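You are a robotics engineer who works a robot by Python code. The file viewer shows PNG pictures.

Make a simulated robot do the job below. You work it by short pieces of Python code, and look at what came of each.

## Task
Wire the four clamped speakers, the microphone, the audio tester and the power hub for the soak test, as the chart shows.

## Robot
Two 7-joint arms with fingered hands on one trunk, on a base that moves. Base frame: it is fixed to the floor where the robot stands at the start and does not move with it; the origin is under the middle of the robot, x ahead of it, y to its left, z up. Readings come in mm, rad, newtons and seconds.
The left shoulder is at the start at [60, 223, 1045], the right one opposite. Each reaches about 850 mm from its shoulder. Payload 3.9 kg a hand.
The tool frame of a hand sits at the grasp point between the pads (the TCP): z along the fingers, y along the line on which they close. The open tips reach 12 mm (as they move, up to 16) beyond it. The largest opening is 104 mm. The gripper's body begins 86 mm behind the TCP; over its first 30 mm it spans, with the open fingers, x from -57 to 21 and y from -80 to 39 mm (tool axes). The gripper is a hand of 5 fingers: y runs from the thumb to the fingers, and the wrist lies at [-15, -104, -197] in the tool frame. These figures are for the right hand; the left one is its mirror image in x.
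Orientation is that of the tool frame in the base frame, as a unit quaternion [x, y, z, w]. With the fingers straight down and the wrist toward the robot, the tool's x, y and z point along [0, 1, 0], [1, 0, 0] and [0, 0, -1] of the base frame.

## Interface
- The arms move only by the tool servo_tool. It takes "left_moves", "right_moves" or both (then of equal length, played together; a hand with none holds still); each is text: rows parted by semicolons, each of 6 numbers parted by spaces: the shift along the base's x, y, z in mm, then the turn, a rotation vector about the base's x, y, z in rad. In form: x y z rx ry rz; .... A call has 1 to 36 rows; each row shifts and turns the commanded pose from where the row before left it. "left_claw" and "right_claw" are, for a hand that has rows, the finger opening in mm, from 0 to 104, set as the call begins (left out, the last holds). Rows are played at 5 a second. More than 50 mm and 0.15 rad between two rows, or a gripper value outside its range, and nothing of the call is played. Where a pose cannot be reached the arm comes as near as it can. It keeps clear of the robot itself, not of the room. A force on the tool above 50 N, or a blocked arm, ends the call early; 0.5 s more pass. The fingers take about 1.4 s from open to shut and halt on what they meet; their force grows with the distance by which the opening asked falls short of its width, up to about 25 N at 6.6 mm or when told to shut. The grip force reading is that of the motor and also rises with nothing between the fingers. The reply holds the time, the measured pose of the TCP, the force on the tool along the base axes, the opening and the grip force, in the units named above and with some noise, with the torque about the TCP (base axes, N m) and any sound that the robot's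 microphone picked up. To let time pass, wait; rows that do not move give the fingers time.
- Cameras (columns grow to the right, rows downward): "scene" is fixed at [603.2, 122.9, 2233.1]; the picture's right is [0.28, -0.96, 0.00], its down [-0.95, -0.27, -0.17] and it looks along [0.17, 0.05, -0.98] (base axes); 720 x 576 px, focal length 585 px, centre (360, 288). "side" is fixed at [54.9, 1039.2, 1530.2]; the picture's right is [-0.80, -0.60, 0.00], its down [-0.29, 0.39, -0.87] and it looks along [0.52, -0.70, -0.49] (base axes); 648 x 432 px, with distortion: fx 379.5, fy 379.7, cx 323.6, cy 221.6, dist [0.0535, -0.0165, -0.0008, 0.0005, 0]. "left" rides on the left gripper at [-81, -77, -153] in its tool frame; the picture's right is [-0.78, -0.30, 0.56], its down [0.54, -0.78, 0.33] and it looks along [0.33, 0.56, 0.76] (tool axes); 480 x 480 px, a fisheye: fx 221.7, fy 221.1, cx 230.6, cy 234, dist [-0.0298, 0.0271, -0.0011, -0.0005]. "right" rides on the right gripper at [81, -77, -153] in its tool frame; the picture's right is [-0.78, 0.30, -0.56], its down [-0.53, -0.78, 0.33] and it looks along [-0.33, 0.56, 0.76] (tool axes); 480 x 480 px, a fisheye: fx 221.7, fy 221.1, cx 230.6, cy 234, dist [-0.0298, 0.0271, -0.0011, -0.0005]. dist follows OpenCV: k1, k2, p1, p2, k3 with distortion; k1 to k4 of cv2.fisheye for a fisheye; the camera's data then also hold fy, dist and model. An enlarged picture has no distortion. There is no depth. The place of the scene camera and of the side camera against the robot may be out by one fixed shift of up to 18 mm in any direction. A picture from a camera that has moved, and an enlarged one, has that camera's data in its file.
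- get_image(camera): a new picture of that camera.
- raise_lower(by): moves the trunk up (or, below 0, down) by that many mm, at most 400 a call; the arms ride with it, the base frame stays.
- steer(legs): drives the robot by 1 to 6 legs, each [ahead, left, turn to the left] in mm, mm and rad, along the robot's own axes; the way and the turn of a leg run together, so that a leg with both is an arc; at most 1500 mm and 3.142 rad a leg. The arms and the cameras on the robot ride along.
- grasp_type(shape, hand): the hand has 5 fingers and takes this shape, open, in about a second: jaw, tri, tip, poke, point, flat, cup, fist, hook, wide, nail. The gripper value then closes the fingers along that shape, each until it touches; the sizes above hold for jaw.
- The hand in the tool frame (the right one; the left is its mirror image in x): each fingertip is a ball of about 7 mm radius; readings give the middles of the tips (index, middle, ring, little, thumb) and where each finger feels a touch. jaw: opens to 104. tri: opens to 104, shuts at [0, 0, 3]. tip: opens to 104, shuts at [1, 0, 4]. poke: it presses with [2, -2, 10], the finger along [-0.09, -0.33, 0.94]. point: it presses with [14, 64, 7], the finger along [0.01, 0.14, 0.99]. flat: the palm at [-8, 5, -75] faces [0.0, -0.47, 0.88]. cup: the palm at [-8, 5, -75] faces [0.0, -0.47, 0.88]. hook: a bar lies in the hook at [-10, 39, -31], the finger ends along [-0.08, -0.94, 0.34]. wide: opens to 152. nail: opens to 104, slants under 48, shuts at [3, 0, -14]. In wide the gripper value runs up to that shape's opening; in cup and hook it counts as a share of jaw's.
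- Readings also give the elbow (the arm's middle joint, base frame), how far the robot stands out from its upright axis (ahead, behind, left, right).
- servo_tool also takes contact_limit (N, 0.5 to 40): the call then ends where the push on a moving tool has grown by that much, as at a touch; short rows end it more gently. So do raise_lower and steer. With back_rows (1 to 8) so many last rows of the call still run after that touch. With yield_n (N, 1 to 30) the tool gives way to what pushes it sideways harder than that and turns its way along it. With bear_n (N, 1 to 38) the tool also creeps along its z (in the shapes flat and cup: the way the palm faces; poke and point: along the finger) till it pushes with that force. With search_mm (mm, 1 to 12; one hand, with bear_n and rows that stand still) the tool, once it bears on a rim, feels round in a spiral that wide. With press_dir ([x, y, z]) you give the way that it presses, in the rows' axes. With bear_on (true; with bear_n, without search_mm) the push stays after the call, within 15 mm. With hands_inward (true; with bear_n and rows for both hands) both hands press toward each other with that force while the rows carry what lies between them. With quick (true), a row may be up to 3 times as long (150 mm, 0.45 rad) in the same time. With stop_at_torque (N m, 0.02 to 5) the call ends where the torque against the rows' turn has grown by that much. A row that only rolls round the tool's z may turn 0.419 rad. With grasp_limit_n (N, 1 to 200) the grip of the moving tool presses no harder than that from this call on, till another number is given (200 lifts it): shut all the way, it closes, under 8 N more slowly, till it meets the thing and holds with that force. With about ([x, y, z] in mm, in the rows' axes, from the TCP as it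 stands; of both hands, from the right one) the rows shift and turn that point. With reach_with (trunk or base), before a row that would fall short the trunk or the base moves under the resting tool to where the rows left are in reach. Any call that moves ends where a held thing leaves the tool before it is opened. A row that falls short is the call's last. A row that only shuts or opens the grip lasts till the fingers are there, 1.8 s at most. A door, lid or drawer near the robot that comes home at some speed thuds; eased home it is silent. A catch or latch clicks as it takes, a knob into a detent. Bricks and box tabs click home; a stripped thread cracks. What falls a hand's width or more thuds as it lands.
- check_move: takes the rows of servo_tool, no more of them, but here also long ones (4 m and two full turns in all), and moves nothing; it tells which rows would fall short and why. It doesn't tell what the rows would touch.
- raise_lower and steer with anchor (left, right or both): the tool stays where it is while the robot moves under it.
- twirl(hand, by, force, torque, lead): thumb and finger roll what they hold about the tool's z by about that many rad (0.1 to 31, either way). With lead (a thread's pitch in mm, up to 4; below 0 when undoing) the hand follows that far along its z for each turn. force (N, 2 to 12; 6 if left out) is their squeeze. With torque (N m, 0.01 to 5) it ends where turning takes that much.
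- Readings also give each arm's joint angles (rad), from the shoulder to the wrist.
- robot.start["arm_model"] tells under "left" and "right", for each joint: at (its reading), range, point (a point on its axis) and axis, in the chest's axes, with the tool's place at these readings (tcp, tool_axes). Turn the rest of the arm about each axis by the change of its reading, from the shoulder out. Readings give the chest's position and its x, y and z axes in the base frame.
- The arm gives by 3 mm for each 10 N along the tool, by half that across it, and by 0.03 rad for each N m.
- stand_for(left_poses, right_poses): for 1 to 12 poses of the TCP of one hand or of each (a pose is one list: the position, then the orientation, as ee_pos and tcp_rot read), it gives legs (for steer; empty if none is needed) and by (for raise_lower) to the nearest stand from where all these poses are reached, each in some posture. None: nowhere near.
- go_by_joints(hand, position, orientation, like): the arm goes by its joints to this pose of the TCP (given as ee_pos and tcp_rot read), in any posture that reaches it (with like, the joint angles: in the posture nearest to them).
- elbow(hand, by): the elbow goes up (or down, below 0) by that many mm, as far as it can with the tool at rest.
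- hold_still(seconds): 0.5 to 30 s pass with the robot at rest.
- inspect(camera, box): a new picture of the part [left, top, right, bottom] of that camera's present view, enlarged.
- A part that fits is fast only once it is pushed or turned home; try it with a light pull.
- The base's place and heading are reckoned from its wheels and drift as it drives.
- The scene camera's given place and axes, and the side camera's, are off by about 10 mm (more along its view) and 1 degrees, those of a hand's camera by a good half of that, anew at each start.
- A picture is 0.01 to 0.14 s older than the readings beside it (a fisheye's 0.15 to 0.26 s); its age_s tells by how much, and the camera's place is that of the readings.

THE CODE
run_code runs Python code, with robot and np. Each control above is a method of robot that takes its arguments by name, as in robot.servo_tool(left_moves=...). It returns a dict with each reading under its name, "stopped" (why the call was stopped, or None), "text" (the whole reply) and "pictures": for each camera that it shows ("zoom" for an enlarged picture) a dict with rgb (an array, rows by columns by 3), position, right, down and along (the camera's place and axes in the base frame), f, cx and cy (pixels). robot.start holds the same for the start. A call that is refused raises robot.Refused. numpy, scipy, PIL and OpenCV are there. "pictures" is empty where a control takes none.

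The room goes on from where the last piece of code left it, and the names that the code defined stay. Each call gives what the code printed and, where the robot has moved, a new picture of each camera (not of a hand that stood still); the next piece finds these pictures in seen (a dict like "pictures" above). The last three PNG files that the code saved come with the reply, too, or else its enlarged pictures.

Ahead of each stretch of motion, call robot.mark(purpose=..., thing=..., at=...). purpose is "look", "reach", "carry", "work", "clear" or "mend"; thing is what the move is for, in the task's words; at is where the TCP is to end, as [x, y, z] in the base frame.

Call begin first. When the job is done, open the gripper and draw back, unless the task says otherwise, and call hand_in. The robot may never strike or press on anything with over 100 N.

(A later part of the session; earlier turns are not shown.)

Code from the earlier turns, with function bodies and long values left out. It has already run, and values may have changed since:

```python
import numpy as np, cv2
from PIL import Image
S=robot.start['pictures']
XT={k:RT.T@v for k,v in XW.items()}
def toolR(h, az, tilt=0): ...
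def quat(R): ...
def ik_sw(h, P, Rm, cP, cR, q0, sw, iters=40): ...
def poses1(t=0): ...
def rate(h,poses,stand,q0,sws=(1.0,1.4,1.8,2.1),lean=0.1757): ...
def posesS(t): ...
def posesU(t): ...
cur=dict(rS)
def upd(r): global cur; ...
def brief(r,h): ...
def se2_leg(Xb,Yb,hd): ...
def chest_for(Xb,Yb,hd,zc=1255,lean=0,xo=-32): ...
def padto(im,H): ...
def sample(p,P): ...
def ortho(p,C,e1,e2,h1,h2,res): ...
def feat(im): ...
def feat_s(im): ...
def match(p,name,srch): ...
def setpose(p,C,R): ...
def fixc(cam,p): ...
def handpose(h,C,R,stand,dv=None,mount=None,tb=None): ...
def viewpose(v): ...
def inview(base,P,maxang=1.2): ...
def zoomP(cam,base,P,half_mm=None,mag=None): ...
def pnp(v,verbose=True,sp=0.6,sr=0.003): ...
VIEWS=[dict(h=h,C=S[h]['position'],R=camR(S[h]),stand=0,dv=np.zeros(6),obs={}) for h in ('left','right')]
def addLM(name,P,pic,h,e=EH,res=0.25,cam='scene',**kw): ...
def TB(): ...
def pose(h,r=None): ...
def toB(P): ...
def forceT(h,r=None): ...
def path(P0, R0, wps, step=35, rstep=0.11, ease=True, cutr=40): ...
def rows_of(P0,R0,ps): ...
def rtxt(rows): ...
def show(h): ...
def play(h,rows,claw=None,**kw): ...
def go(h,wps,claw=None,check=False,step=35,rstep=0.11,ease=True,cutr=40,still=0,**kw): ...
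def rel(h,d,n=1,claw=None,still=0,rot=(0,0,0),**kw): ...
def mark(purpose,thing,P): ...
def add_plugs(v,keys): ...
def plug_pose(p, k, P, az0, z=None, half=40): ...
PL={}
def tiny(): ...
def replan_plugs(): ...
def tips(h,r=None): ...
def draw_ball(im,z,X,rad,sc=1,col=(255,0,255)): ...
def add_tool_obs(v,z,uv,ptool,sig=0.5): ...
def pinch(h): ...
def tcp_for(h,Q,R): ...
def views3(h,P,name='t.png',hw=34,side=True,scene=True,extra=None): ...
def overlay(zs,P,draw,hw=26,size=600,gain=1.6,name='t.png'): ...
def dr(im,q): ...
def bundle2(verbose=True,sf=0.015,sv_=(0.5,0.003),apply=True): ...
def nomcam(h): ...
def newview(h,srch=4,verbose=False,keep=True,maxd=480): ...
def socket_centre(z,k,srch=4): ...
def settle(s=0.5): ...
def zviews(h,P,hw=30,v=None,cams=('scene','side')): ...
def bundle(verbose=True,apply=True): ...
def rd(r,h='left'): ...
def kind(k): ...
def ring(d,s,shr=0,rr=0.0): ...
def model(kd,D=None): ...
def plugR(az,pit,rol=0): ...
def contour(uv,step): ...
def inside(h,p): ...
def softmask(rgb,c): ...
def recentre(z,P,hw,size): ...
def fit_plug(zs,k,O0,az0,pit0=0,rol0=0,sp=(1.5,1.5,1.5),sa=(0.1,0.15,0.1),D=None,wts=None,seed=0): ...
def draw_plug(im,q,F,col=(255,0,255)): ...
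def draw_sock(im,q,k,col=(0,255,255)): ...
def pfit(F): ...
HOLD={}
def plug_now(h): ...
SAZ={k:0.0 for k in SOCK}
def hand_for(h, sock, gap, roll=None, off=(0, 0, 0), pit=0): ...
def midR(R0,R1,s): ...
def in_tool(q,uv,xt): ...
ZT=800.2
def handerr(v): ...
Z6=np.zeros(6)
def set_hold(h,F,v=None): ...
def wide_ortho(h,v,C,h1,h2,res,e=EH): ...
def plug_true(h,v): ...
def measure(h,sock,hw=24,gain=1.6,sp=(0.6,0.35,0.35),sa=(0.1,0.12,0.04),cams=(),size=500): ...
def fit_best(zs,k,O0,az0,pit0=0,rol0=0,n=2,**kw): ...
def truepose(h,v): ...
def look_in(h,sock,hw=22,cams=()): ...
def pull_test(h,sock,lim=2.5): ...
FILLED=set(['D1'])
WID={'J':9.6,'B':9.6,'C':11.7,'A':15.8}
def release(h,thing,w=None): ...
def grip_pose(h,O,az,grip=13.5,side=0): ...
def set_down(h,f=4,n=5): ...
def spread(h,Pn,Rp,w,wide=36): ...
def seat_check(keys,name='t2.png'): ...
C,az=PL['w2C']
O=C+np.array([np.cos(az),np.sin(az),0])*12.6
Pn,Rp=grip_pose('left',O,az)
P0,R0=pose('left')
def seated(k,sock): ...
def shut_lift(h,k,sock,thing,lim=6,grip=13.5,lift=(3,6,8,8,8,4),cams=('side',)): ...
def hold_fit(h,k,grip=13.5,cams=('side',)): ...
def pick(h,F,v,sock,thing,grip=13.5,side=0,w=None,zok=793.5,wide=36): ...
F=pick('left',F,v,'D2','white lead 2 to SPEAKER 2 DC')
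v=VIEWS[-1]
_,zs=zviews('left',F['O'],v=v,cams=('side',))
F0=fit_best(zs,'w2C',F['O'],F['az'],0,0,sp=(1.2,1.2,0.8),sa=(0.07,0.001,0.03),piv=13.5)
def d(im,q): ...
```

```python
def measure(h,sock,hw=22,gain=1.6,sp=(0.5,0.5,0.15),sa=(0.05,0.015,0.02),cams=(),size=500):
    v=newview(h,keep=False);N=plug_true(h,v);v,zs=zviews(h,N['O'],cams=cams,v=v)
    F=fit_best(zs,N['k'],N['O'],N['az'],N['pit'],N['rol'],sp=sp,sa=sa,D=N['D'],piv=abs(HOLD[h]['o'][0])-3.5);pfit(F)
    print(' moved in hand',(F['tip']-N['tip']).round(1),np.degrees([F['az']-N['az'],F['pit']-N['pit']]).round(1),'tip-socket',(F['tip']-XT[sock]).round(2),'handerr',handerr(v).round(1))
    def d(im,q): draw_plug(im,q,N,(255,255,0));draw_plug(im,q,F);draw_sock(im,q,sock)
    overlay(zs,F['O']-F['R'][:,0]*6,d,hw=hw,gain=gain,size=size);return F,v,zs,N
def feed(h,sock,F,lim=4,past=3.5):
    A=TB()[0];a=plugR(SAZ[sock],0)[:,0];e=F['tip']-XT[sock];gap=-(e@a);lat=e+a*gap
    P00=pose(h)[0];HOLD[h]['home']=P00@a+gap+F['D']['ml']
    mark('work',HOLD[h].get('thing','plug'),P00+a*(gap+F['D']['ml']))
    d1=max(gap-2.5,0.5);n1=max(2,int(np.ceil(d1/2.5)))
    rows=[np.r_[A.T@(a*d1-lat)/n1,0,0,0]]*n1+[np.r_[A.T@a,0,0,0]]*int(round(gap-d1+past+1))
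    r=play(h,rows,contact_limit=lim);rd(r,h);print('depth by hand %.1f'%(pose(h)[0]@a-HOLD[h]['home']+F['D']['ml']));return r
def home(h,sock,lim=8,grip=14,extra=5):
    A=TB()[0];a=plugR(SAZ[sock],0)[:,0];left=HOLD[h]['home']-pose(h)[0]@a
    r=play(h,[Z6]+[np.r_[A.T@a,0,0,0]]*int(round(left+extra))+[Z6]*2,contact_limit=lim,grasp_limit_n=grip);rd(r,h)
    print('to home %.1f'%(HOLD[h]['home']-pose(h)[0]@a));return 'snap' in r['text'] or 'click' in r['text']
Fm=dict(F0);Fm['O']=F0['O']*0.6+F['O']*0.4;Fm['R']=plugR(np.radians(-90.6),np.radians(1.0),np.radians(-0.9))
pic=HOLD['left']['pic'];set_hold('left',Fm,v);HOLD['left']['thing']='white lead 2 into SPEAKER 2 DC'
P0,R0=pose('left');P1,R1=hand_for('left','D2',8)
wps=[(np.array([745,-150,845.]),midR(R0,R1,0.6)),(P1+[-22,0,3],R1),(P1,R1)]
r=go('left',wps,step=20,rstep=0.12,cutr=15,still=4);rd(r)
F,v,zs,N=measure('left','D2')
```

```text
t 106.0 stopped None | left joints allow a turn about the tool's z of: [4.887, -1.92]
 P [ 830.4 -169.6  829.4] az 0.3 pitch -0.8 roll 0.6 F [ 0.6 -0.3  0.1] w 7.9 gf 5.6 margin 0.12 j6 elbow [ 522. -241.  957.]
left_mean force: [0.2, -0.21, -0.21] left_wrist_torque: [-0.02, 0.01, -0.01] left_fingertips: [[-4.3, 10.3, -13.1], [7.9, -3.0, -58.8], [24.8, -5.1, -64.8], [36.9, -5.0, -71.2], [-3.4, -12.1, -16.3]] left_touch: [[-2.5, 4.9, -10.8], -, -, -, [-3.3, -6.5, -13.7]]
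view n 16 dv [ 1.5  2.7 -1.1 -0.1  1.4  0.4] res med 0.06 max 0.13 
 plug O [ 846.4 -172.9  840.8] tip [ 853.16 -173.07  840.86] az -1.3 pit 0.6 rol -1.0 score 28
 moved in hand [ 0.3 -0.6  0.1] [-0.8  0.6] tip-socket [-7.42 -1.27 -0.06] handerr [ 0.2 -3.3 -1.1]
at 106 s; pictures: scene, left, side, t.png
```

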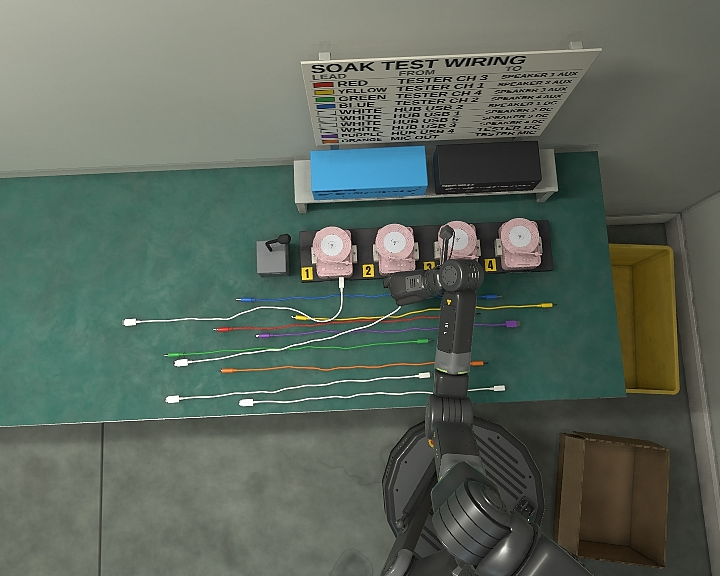

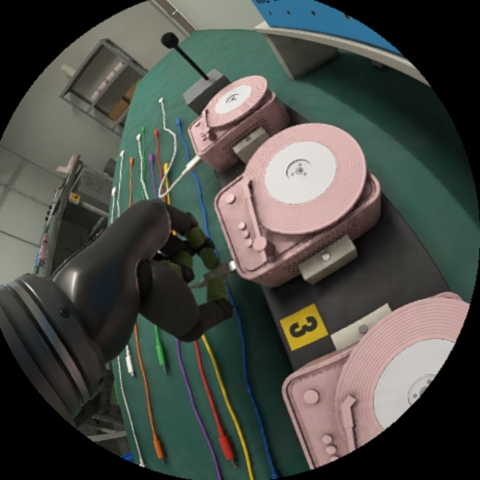

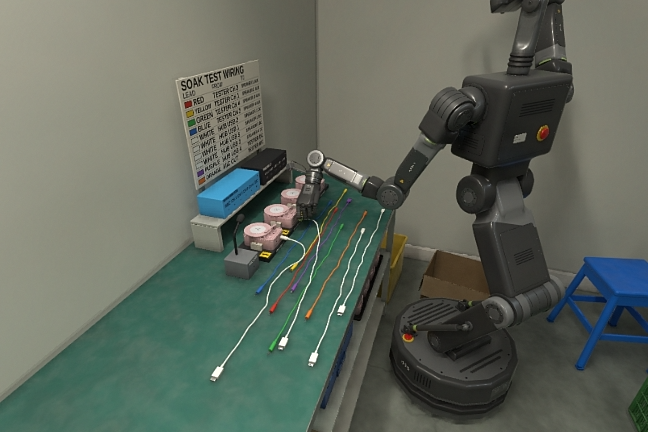

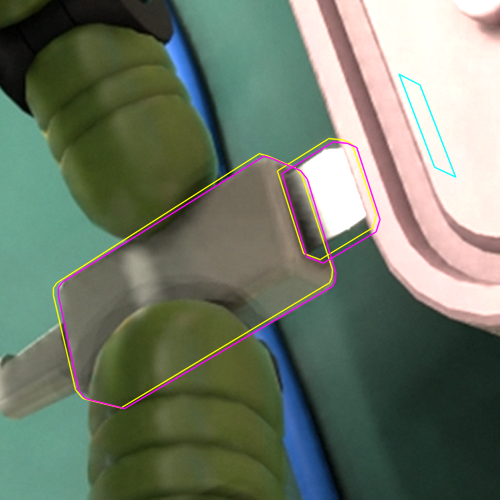

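```python
def close_in(h,sock,F,v,gap=1.8,tol=0.35,off=(0,0,0),maxit=3):
    th=HOLD[h].get('thing','plug');set_hold(h,F,v);HOLD[h]['thing']=th
    A=TB()[0];a=plugR(SAZ[sock],0)[:,0];N=F
    for it in range(maxit):
        e=N['tip']-XT[sock]-np.array(off);g=-(e@a);lat=e+a*g
        if it and np.abs(lat).max()<tol: break
        d=a*max(g-gap,0)-lat;n=max(1,int(np.ceil(np.linalg.norm(d)/3)))
        rv=np.zeros(3)
        if it==0:
            rv=np.cross(N['R'][:,0],a)
            if kind(N['k']) in 'AC': rv=rv-a*N['rol']*(1 if abs(N['rol'])>0.025 else 0)
            if np.linalg.norm(rv)<0.02: rv*=0
            d=d-np.cross(rv,N['tip']-truepose(h,v)[0])
        play(h,[np.r_[A.T@d,A.T@rv]/n]*n+[Z6]*3)
        v=newview(h,keep=False);N=plug_true(h,v);print('  tip-socket',(N['tip']-XT[sock]).round(2),'az %.1f pit %.1f rol %.1f'%tuple(np.degrees([N['az'],N['pit'],N['rol']])))
    return N,v
def insert(h,sock,F,v,**kw):
    mark('work',HOLD[h].get('thing','plug'),pose(h)[0]+plugR(SAZ[sock],0)[:,0]*(8+F['D']['ml']))
    N,v=close_in(h,sock,F,v,**kw)
    A=TB()[0];a=plugR(SAZ[sock],0)[:,0];gap=-((N['tip']-XT[sock])@a);ml=N['D']['ml']
    HOLD[h]['home']=pose(h)[0]@a+gap+ml
    r=play(h,[np.r_[A.T@a,0,0,0]]*int(round(gap+min(ml-1,7)))+[Z6],contact_limit=4)
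    dep=pose(h)[0]@a-HOLD[h]['home']+ml;print('depth by hand %.1f'%dep)
    if dep<1.6: print('NOT IN');look_in(h,sock);return False
    ok='snap' in r['text'] or home(h,sock)
    if not ok: print('NO SNAP');settle();look_in(h,sock);return False
    d,f=pull_test(h,sock)
    if d<-5 or f<1.2: print('PULL DOUBTFUL');look_in(h,sock);return False
    FILLED.add(sock);return True
print(insert('left','D2',F,v))
```

```text
t 107.0 stopped None | left joints allow a turn about the tool's z of: [4.887, -1.745]
 P [ 833.7 -169.3  829.2] az 1.5 pitch -1.4 roll 0.6 F [ 0.3  0.2 -0.1] w 7.9 gf 5.7 margin 0.11 j6 elbow [ 529. -241.  965.]
view n 15 dv [-0.2 -0.2  0.5  3.4  1.5  0.4] res med 0.06 max 0.13 
  tip-socket [-2.63  0.9   0.1 ] az -0.1 pit -0.2 rol -1.1
t 108.0 stopped None | left joints allow a turn about the tool's z of: [4.887, -1.745]
 P [ 834.6 -170.   828.2] az 1.5 pitch -1.4 roll 0.6 F [-0.8 -0.8  1.2] w 7.9 gf 6.1 margin 0.11 j6 elbow [ 532. -242.  964.]
view n 16 dv [-0.5  0.2  0.1  3.8  2.2 -2.1] res med 0.07 max 0.20 
  tip-socket [-1.9   0.05  0.34] az -0.1 pit -0.2 rol -1.1
t 110.5 stopped stopped in row 9 (left hand): the force on the tool changed by as much as was asked; the commanded pose now lies on the row's line, as far along as the tool got | left joints allow a turn about the tool's z of: [4.887, -1.745] ; stopped in row 9 (left hand): the force on the tool changed by as much as was asked; the commanded pose now lies on the row's line, as far along as the tool got
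 P [ 840.4 -170.2  829.8] az 1.5 pitch -1.4 roll 0.6 F [-2.6  0.7  0.6] w 8.0 gf 6.2 margin 0.16 j6 elbow [ 535. -258.  969.]
depth by hand 3.9
t 113.3 stopped stopped in row 11 (left hand): the force on the tool changed by as much as was asked; the commanded pose now lies on the row's line, as far along as the tool got | left joints allow a turn about the tool's z of: [4.887, -1.745] ; stopped in row 11 (left hand): the force on the tool changed by as much as was asked; the commanded pose now lies on the row's line, as far along as the tool got
 P [ 843.8 -169.7  830. ] az 1.5 pitch -1.4 roll 0.6 F [-5.2  0.2  2.1] w 6.3 gf 14.2 margin 0.17 j6 elbow [ 537. -257.  973.]
left_mean force: [-8.92, -3.2, 0.65] left_wrist_torque: [0.0, -0.07, -0.01] left_fingertips: [[-3.0, 9.9, -12.6], [7.9, -3.0, -58.8], [24.8, -5.1, -64.8], [36.9, -6.2, -71.2], [-1.7, -12.7, -15.8]] left_touch: [[-1.1, 4.9, -10.1], -, -, -, [0.5, -7.0, -11.9]]
to home -0.4
NO SNAP
view n 18 dv [-0.2  1.1 -1.1 -0.9  2.3 -0.6] res med 0.08 max 0.21 
pred tip-socket [6.88 0.08 0.98] of 6.8
False
at 114 s; pictures: scene, left, side, t.png
```

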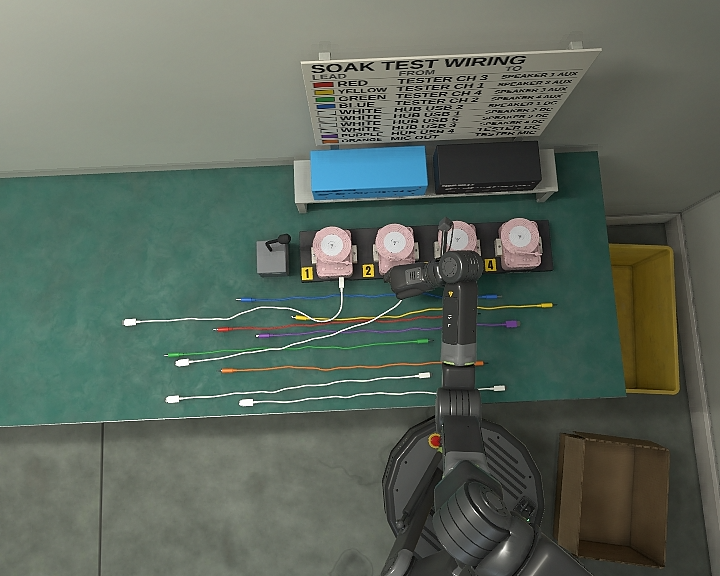

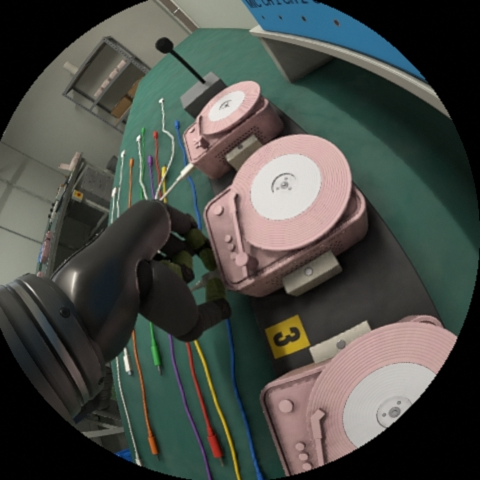

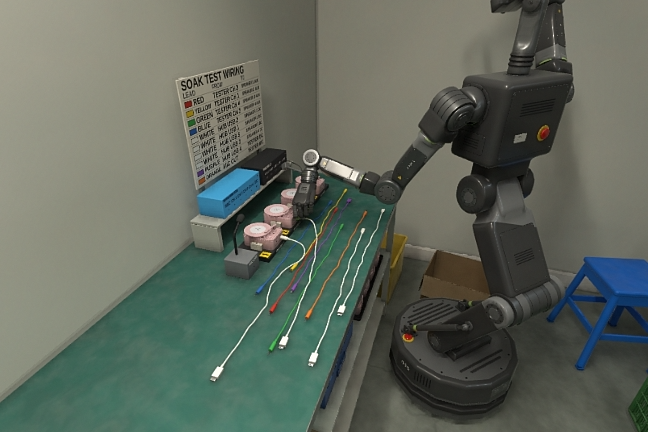

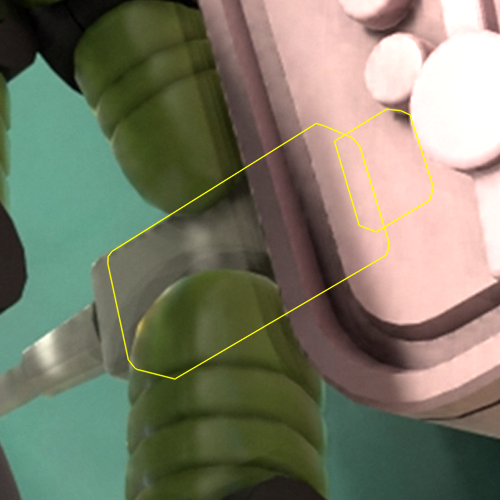

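```python
def press(h,sock,f=13,n=6,grip=18):
    A=TB()[0];a=plugR(SAZ[sock],0)[:,0]
    r=play(h,[Z6]*n,bear_n=f,press_dir=(A.T@a).tolist(),grasp_limit_n=grip);rd(r,h)
    print('to home %.1f'%(HOLD[h]['home']-pose(h)[0]@a));return 'snap' in r['text']
ok=press('left','D2',13);print(ok)
if ok: pull_test('left','D2')
else: look_in('left','D2')
```

```text
t 115.3 stopped None | left joints allow a turn about the tool's z of: [4.712, -1.571] ; heard: snap
 P [ 848.1 -169.5  830.5] az 1.5 pitch -1.5 roll 0.6 F [-7.3 -0.5  1.7] w 6.1 gf 18.5 margin 0.17 j6 elbow [ 542. -259.  969.]
left_mean force: [-8.05, -3.28, 1.62] left_wrist_torque: [0.04, -0.16, -0.03] left_fingertips: [[-3.0, 9.9, -12.6], [7.9, -3.0, -58.8], [24.8, -5.1, -64.8], [36.9, -6.2, -71.2], [-1.1, -11.0, -16.1]] left_touch: [[-2.5, 4.9, -10.8], -, -, -, [-1.9, -6.9, -11.7]]
to home -4.8
True
t 116.5 stopped None | left joints allow a turn about the tool's z of: [4.887, -1.745]
 P [ 845.1 -170.4  831.3] az 1.3 pitch -1.4 roll 0.6 F [ 3.6 -1.8  1.4] w 6.0 gf 17.6 margin 0.16 j6 elbow [ 539. -258.  970.]
left_mean force: [0.01, -1.18, 1.84] left_wrist_torque: [0.02, 0.02, -0.04] left_fingertips: [[-3.6, 9.1, -13.6], [7.9, -3.0, -58.8], [24.8, -5.1, -64.8], [36.9, -6.2, -71.2], [-4.4, -11.6, -15.5]] left_touch: [[-2.2, 5.5, -9.9], -, -, -, [-2.7, -6.9, -10.8]]
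pull: moved -3.0 force 3.6
at 117 s; pictures: scene, side
```

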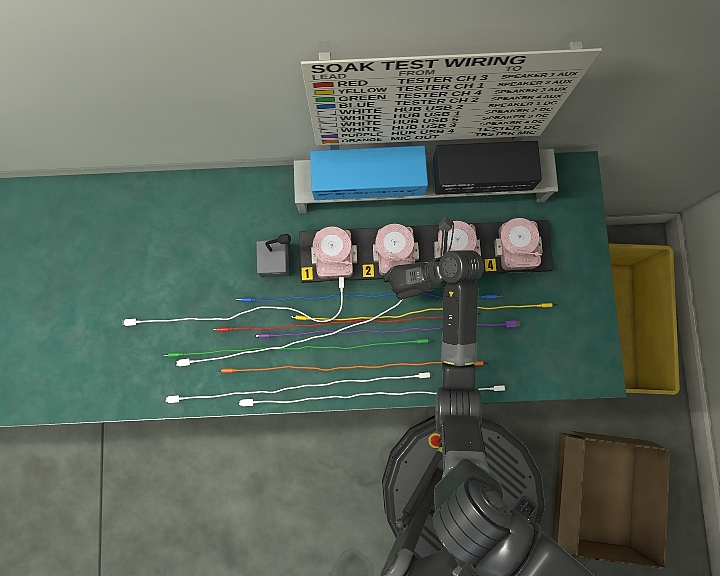

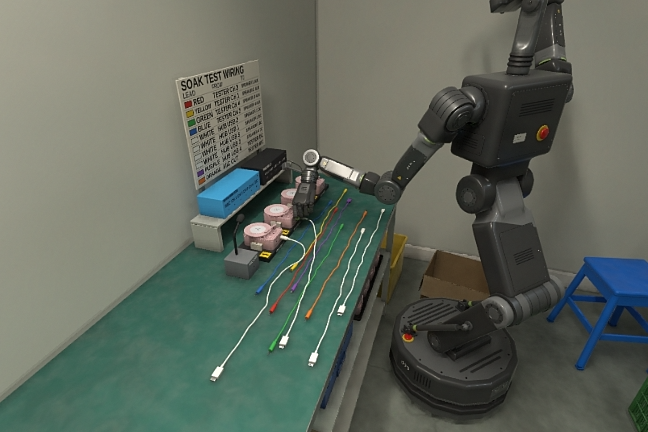

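```python
FILLED.add('D2')
def hover(h,k,O,az,thing,via=None,claw=None,hgt=18,cams=('side',),hw=34,fitsp=(1.5,1.5,1.0),sa=(0.06,0.02,0.02),step=28):
    Pn,Rp=grip_pose(h,O,az);P0,R0=pose(h);mark('reach',thing,Pn)
    wps=(via if via is not None else [(P0+[-8,0,30],R0)])+[(Pn+[0,0,50],Rp),(Pn+[0,0,hgt],Rp)]
    r=go(h,wps,claw=claw,step=step,rstep=0.13,cutr=18,still=3)
    zc={'J':4.8,'B':4.8,'C':3.4,'A':4.0}[kind(k)]
    v,zs=zviews(h,O,cams=cams,hw=hw+6)
    F=fit_best(zs,k,np.r_[O[:2],ZV+zc],az,sp=fitsp,sa=sa);pfit(F);print(' expected',O.round(1),'handerr',handerr(v).round(1))
    overlay(zs,F['O']-F['R'][:,0]*10,lambda im,q:draw_plug(im,q,F),hw=hw,gain=1.3,size=440);return F,v
ZV=801.0
def plugO(k): C,az=PL[k];return C+np.array([np.cos(az),np.sin(az),0])*12.8,az
release('left','white lead 2')
O,az=plugO('reR');P0,R0=pose('left')
F,v=hover('left','reR',O,az,'red lead, right plug',via=[(P0+[-8,0,32],R0),(P0+[-50,-70,45],midR(R0,toolR('left',az),0.5))],claw=15)
G,_=seated('w2C','D2');seat_check(['D2'])
```

```text
t 118.3 stopped None | left joints allow a turn about the tool's z of: [4.887, -1.745]
 P [ 844.  -168.9  829.3] az 1.6 pitch -1.6 roll 0.6 F [ 0.  -0.3  0.5] w 18.8 gf 0.0 margin 0.16 j6 elbow [ 538. -256.  968.]
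t 123.2 stopped None | left joints allow a turn about the tool's z of: [4.189, -3.491]
 P [ 759.6 -328.5  810.8] az -88.9 pitch 0.4 roll 0.0 F [-0.4  0.3 -0.3] w 15.1 gf 0.0 margin 0.53 j4 elbow [ 419. -145.  938.]
view n 22 dv [ 1.5  1.2 -0.8  2.1 -1.7 -0.2] res med 0.09 max 0.37 
 plug O [ 759.1 -343.5  805.8] tip [ 759.35 -357.13  805.8 ] az -88.9 pit -0.2 rol 0.0 score 61
 expected [ 759.4 -342.9  804.7] handerr [-1.4 -0.8 -0.4]
D2 shoulder-socket [-0.9   0.23 -0.26] score 84
at 123 s; pictures: scene, left, side, t.png, t2.png
```

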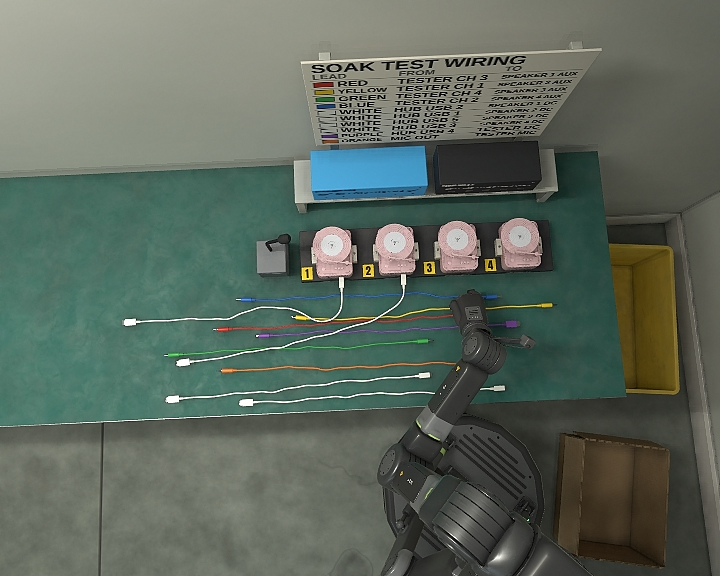

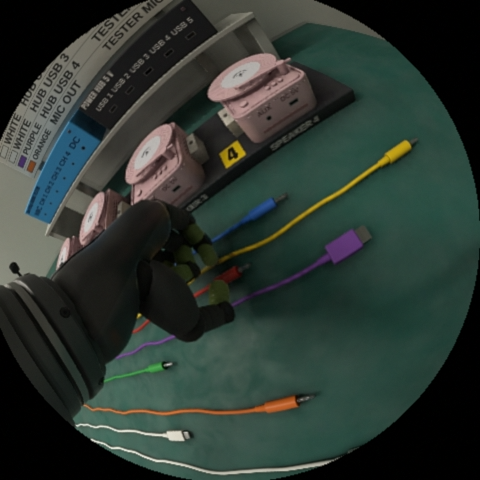

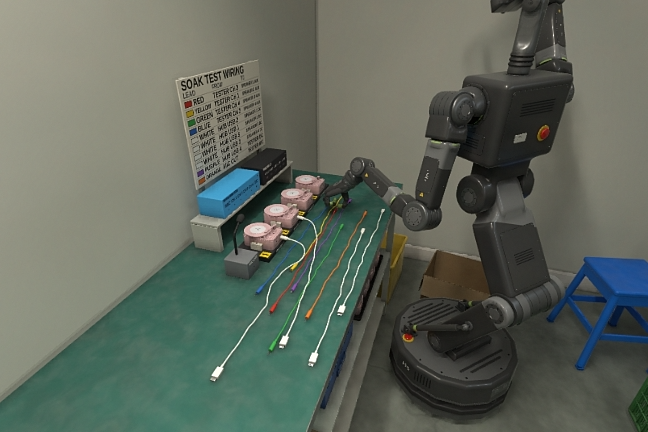

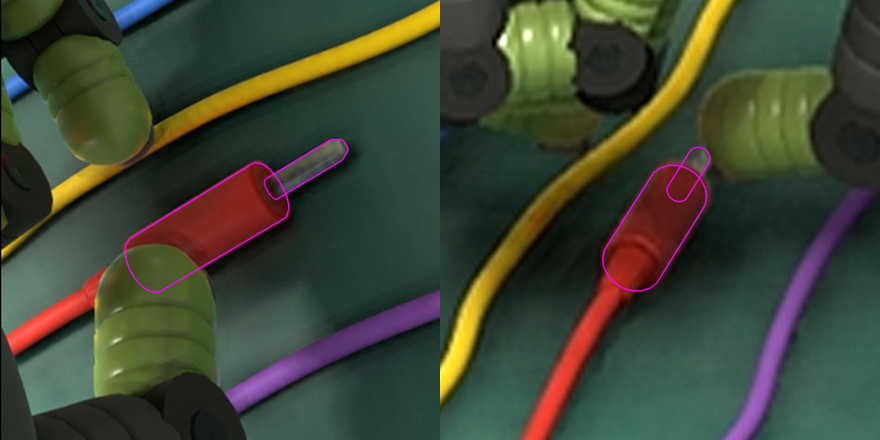

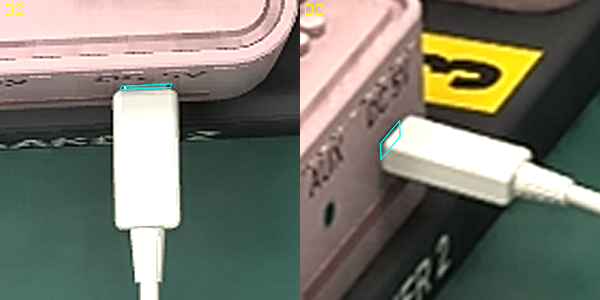

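```python
F=pick('left',F,v,'A1','red lead to SPEAKER 1 AUX',grip=14,w=14.5,wide=40)
```

```text
t 124.9 stopped None | left joints allow a turn about the tool's z of: [4.014, -3.316]
 P [ 761.2 -326.1  797.8] az -88.8 pitch -0.2 roll -0.1 F [ 0.1 -0.  -1. ] w 15.1 gf 0.0 margin 0.58 j4 elbow [ 410. -143.  941.]
t 126.5 stopped None | left joints allow a turn about the tool's z of: [4.014, -3.316]
 P [ 761.5 -326.3  797.3] az -88.8 pitch -0.0 roll 0.3 F [ 0.9 -1.7  5.1] w 14.4 gf 0.0 margin 0.58 j4 elbow [ 413. -143.  942.]
left_mean force: [1.47, -0.64, 3.18] left_wrist_torque: [0.0, -0.09, -0.04] left_fingertips: [[-3.2, 15.4, -13.3], [7.7, -2.9, -47.3], [25.5, -7.1, -54.9], [35.5, -7.9, -62.7], [-2.5, -15.0, -15.3]]
t 128.1 stopped None | left joints allow a turn about the tool's z of: [4.014, -3.316]
 P [ 763.5 -327.1  795.6] az -88.8 pitch -0.2 roll 0.3 F [2.2 1.3 2.7] w 45.9 gf 0.1 margin 0.58 j4 elbow [ 410. -143.  938.]
t 128.9 stopped None | left joints allow a turn about the tool's z of: [4.014, -3.316]
 P [ 760.5 -326.5  799.7] az -89.2 pitch -0.1 roll -0.2 F [0.5 0.5 0.1] w 40.0 gf 0.1 margin 0.56 j4 elbow [ 416. -142.  938.]
t 130.0 stopped None | left joints allow a turn about the tool's z of: [4.014, -3.316]
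 P [ 763.4 -324.   798. ] az -88.7 pitch -0.0 roll 0.3 F [-0.4  0.1  0.2] w 18.5 gf 4.2 margin 0.57 j4 elbow [ 413. -141.  937.]
t 131.8 stopped None | left joints allow a turn about the tool's z of: [4.014, -3.316]
 P [ 762.3 -324.1  792.5] az -88.8 pitch 0.1 roll 0.5 F [-1.2  0.6  4.4] w 14.3 gf 0.0 margin 0.59 j4 elbow [ 412. -143.  937.]
left_mean force: [0.11, 0.06, 2.02] left_wrist_torque: [0.0, 0.0, 0.0] left_fingertips: [[-3.2, 14.1, -13.5], [8.0, -4.0, -46.4], [25.5, -7.1, -54.9], [36.7, -8.2, -62.6], [-2.6, -14.8, -15.2]] left_touch: [[-5.4, 13.6, -7.1], -, -, -, [-2.4, -13.2, -8.3]]
t 133.5 stopped None | left joints allow a turn about the tool's z of: [4.014, -3.316]
 P [ 762.2 -324.2  792.5] az -88.8 pitch -0.0 roll 0.4 F [0.1 1.  4.8] w 6.1 gf 5.7 margin 0.59 j4 elbow [ 410. -143.  937.]
left_mean force: [0.62, 0.42, 3.17] left_wrist_torque: [-0.03, -0.02, 0.0] left_fingertips: [[-4.0, 7.9, -14.2], [8.5, -3.0, -55.9], [24.7, -6.8, -62.7], [36.6, -7.3, -68.8], [-2.9, -11.2, -15.1]] left_touch: [[-3.0, 6.9, -9.8], -, -, -, [-2.9, -5.9, -12.7]]
t 135.4 stopped None | left joints allow a turn about the tool's z of: [4.189, -3.491]
 P [ 764.1 -325.1  828.9] az -88.8 pitch -0.0 roll 0.3 F [-0.2  0.5 -0.1] w 5.2 gf 5.8 margin 0.50 j4 elbow [ 421. -144.  939.]
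left_mean force: [0.01, -0.16, -0.11] left_wrist_torque: [-0.01, -0.02, 0.01] left_fingertips: [[-4.2, 8.2, -14.6], [8.0, -3.3, -58.2], [24.9, -4.0, -66.2], [37.3, -5.0, -70.9], [-2.9, -11.2, -15.1]] left_touch: [[-2.9, 4.2, -11.7], -, -, -, [-2.7, -5.9, -13.0]]
view n 21 dv [ 0.5  0.2  0.5  0.3 -0.8  0.2] res med 0.06 max 0.41 
 plug O [ 761.1 -344.1  840.2] tip [ 760.82 -357.74  840.1 ] az -91.1 pit -0.2 rol 0.0 score 46
 hold [-18.5  -2.5 -12. ] [-2.2 -0.2  0. ]
at 135 s; pictures: scene, left, side, t.png
```

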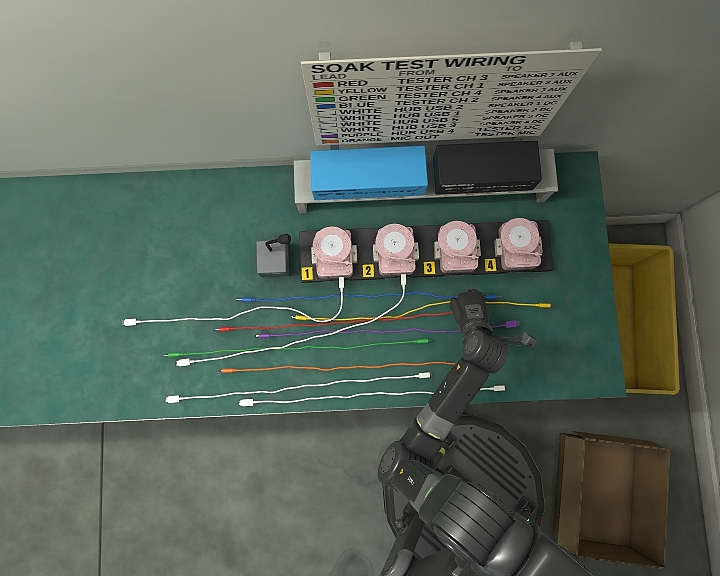

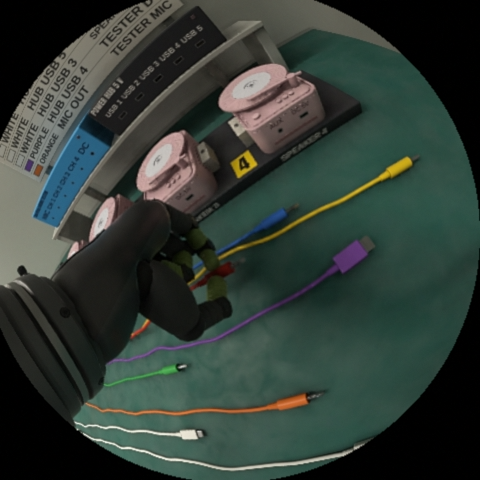

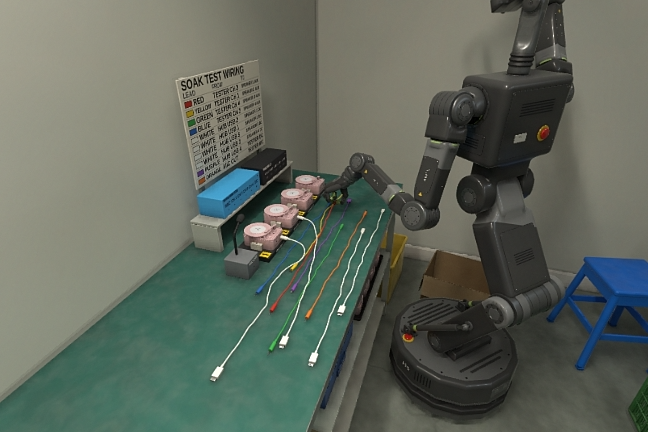

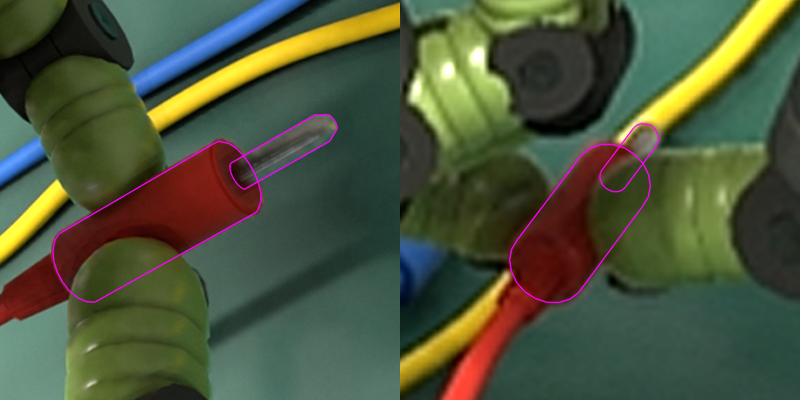

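```python
HOLD['left']['thing']='red lead into SPEAKER 1 AUX'
P0,R0=pose('left');P1,R1=hand_for('left','A1',9,roll=-0.26)
wps=[(np.array([790,-270,900.]),midR(R0,R1,0.55)),(np.array([800,-130,915.]),midR(R0,R1,0.95)),(P1+[-20,0,50],R1),(P1+[-10,0,4],R1),(P1,R1)]
t=go('left',wps,step=24,rstep=0.12,cutr=15,check=True)
if 'every row' in t:
    r=go('left',wps,step=24,rstep=0.12,cutr=15,still=4);rd(r)
    F,v,zs,N=measure('left','A1',cams=('side',),sa=(0.08,0.04,0.02),sp=(0.6,0.6,0.25))
```

```text
24 rows: every row is in reach
left fingertips at the last pose, as now bent (base frame): [[778.0, 275.0, 839.0], [767.0, 271.0, 885.0], [751.0, 266.0, 893.0], [739.0, 262.0, 898.0], [783.0, 257.0, 845.0]]
t 141.9 stopped None | left joints allow a turn about the tool's z of: [2.967, -1.222]
 P [817.6   6.9 829.1] az 2.3 pitch -0.6 roll -14.9 F [-0.2  0.3  0.4] w 4.9 gf 6.1 margin 0.38 j6 elbow [ 566. -219.  982.]
left_mean force: [0.24, -0.2, -0.13] left_wrist_torque: [-0.04, 0.0, -0.01] left_fingertips: [[-4.6, 8.2, -14.4], [8.0, -3.3, -58.2], [24.9, -4.0, -66.2], [37.3, -5.0, -70.9], [-3.3, -11.1, -14.7]] left_touch: [[-2.9, 3.1, -12.1], -, -, -, [-4.2, -6.4, -13.2]]
view n 13 dv [ 0.8  0.3 -0.9  0.4  1.6 -0.5] res med 0.09 max 0.29 
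 plug O [837.5   8.6 840.7] tip [851.13   9.04 840.42] az 1.8 pit -1.0 rol -15.3 score 42
 moved in hand [ 0.6  0.7 -0.6] [ 1.8 -1. ] tip-socket [-9.59  1.25 -0.6 ] handerr [ 1.1 -0.9  0.2]
at 142 s; pictures: scene, left, side, t.png
```

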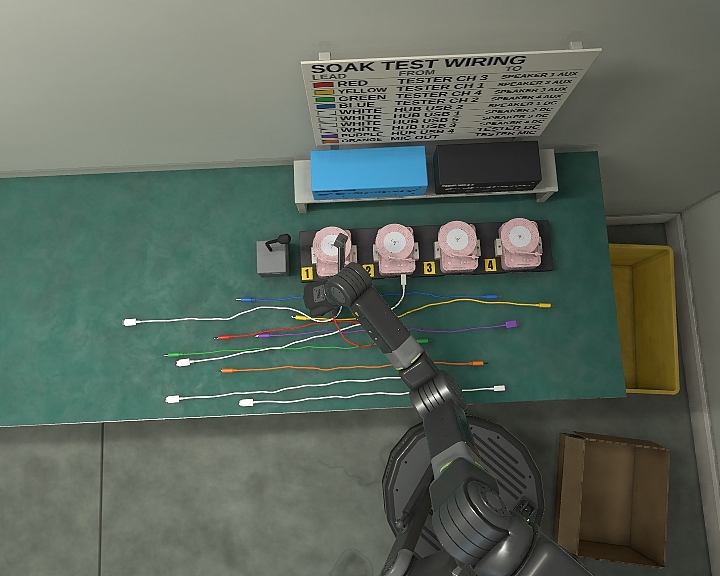

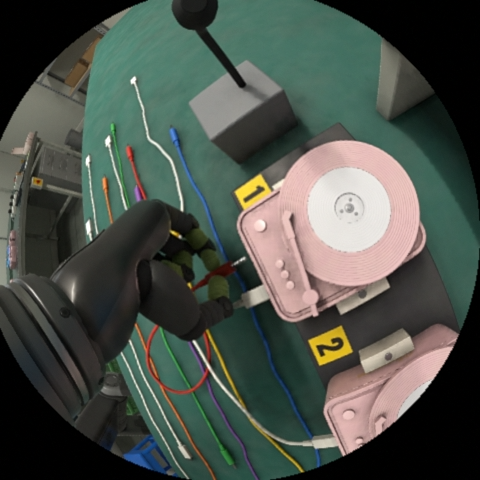

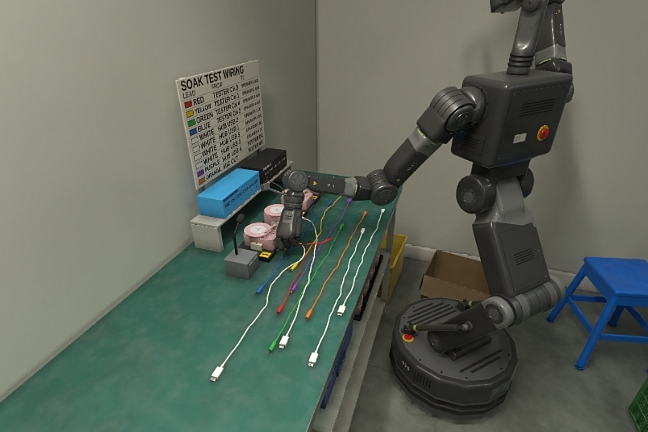

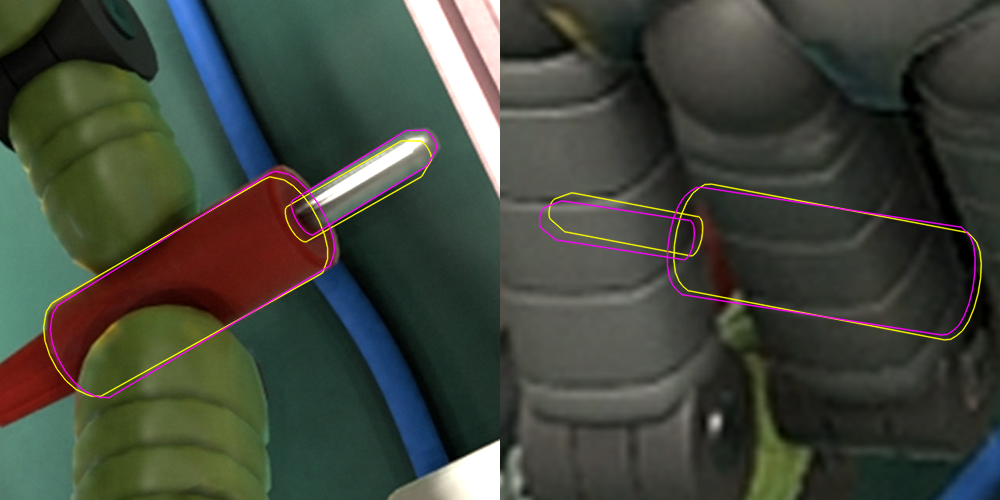

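```python
def insert(h,sock,F,v,f=13,**kw):
    mark('work',HOLD[h].get('thing','plug'),pose(h)[0]+plugR(SAZ[sock],0)[:,0]*(8+F['D']['ml']))
    N,v=close_in(h,sock,F,v,**kw)
    A=TB()[0];a=plugR(SAZ[sock],0)[:,0];gap=-((N['tip']-XT[sock])@a);ml=N['D']['ml']
    HOLD[h]['home']=pose(h)[0]@a+gap+ml
    n1=int(round(gap+4));n2=int(round(max(ml-5,1)/1.5))
    r=play(h,[np.r_[A.T@a,0,0,0]]*n1+[np.r_[A.T@a*1.5,0,0,0]]*n2+[Z6],contact_limit=4)
    dep=pose(h)[0]@a-HOLD[h]['home']+ml;print('depth by hand %.1f'%dep)
    if dep<2.2: print('NOT IN');settle();look_in(h,sock);return False
    return finish(h,sock,'snap' in r['text'],f)
def finish(h,sock,ok=False,f=13):
    ok=ok or home(h,sock,lim=f-2.5,grip=17,extra=7)
    if not ok: print('NO SNAP');settle();look_in(h,sock);return False
    d,f=pull_test(h,sock)
    if d<-5.5 or f<1.2: print('PULL DOUBTFUL');look_in(h,sock);return False
    FILLED.add(sock);return True
F,v,zs,N=measure('left','A1',sa=(0.08,0.04,0.02),sp=(0.6,0.6,0.2))
print(insert('left','A1',F,v))
```

```text
view n 13 dv [ 0.8  0.3 -0.9  0.4  1.6 -0.5] res med 0.09 max 0.29 
 plug O [837.6   8.6 840.5] tip [851.14   9.13 840.09] az 2.0 pit -1.7 rol -15.3 score 38
 moved in hand [ 0.6  0.8 -0.9] [ 2.  -1.7] tip-socket [-9.58  1.34 -0.93] handerr [ 1.1 -0.9  0.2]
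t 143.3 stopped None | left joints allow a turn about the tool's z of: [2.793, -1.222]
 P [825.5   6.8 827.9] az 0.1 pitch 1.1 roll -15.2 F [-0.3 -0.4  0.2] w 4.9 gf 5.3 margin 0.42 j6 elbow [ 566. -215.  984.]
view n 12 dv [ 0.7  0.9  0.9 -0.1  0.2 -0.3] res med 0.08 max 0.16 
  tip-socket [-1.93  0.6  -1.01] az -0.1 pit -0.2 rol -15.5
t 144.2 stopped None | left joints allow a turn about the tool's z of: [2.793, -1.222]
 P [825.3   7.1 829.3] az 0.1 pitch 1.1 roll -15.2 F [-0.  -0.4 -0.5] w 4.9 gf 6.2 margin 0.41 j6 elbow [ 567. -217.  980.]
view n 12 dv [ 0.8  0.4 -0.1  0.6  1.  -0. ] res med 0.09 max 0.13 
  tip-socket [-1.78 -0.2   0.22] az -0.1 pit -0.2 rol -15.5
t 146.9 stopped stopped in row 11 (left hand): the force on the tool changed by as much as was asked; the commanded pose now lies on the row's line, as far along as the tool got | left joints allow a turn about the tool's z of: [2.793, -1.222] ; stopped in row 11 (left hand): the force on the tool changed by as much as was asked; the commanded pose now lies on the row's line, as far along as the tool got
 P [834.3   6.3 828.1] az 0.2 pitch 1.1 roll -15.3 F [-0.2  0.5  0.8] w 4.9 gf 5.9 margin 0.42 j6 elbow [ 572. -216.  988.]
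depth by hand 7.3
t 150.2 stopped stopped in row 14 (left hand): the force on the tool changed by as much as was asked; the commanded pose now lies on the row's line, as far along as the tool got | left joints allow a turn about the tool's z of: [2.618, -1.047] ; stopped in row 14 (left hand): the force on the tool changed by as much as was asked; the commanded pose now lies on the row's line, as far along as the tool got
 P [839.1   6.7 828.6] az 0.7 pitch 0.8 roll -15.4 F [-4.3  0.1  0.4] w 4.3 gf 16.9 margin 0.43 j6 elbow [ 575. -212.  991.]
left_wrist_torque: [0.05, -0.08, 0.01] left_fingertips: [[-4.6, 8.2, -14.4], [8.0, -2.6, -59.7], [24.4, -3.5, -64.5], [37.5, -4.3, -70.2], [-2.1, -10.4, -16.0]] left_touch: [[-3.3, 2.8, -12.3], -, -, -, [-2.3, -4.8, -13.1]]
to home 1.5
NO SNAP
view n 14 dv [ 0.8 -0.3  0.5 -7.8 -1.2 -3.1] res med 0.10 max 0.26 
pred tip-socket [11.67  0.64  0.11] of 13.6
False
at 151 s; pictures: scene, left, side, t.png
```

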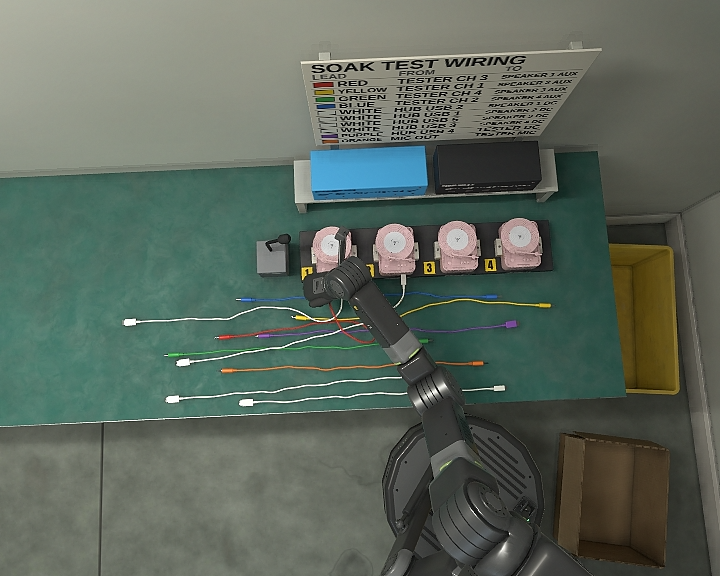

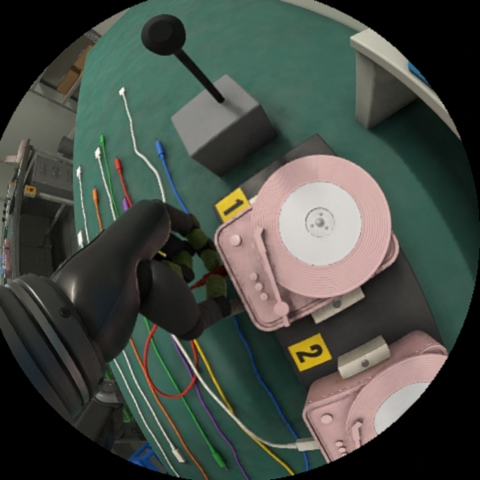

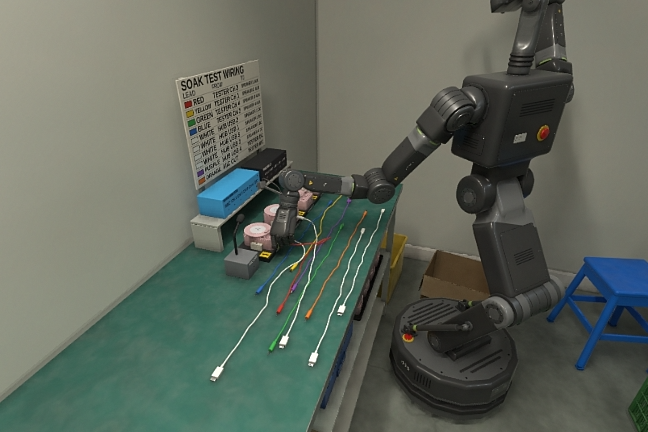

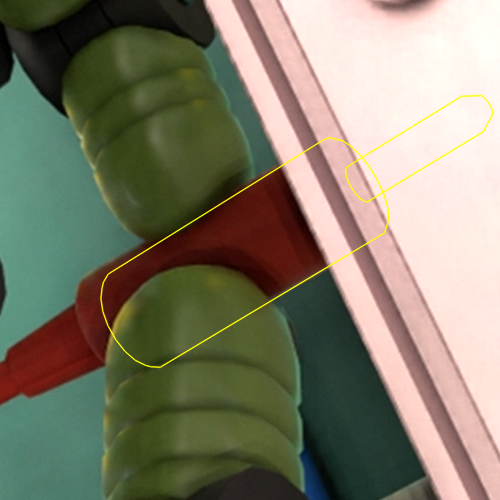

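```python
ok=press('left','A1',15,n=8,grip=22);print(ok)
if ok: pull_test('left','A1')
else: look_in('left','A1')
```

```text
t 152.5 stopped None | left joints allow a turn about the tool's z of: [2.618, -1.047] ; heard: snap
 P [844.    5.8 828.8] az 0.2 pitch 1.2 roll -14.9 F [-12.8  -1.3   0.1] w 3.2 gf 22.2 margin 0.45 j6 elbow [ 576. -213.  993.]
left_mean force: [-8.07, -3.28, 0.68] left_wrist_torque: [0.05, -0.13, 0.02] left_fingertips: [[-4.1, 7.6, -14.3], [8.0, -2.6, -59.7], [24.9, -3.9, -65.7], [36.3, -5.2, -71.0], [-2.1, -10.4, -16.0]] left_touch: [[-2.2, 2.4, -11.0], -, -, -, [-1.3, -6.5, -11.7]]
to home -3.3
True
t 153.7 stopped None | left joints allow a turn about the tool's z of: [2.793, -1.047]
 P [841.    5.7 830. ] az -0.1 pitch 1.5 roll -14.8 F [3.4 0.6 0.8] w 3.3 gf 21.7 margin 0.44 j6 elbow [ 572. -215.  987.]
left_mean force: [-0.66, -0.46, 0.08] left_wrist_torque: [-0.04, 0.0, 0.0] left_fingertips: [[-4.1, 7.6, -14.3], [8.0, -2.6, -59.7], [24.9, -3.9, -65.7], [36.3, -5.2, -71.0], [-4.9, -9.7, -15.3]] left_touch: [[-3.1, 2.4, -11.0], -, -, -, [-3.9, -5.2, -12.5]]
pull: moved -3.0 force 3.4
at 154 s; pictures: scene, side
```

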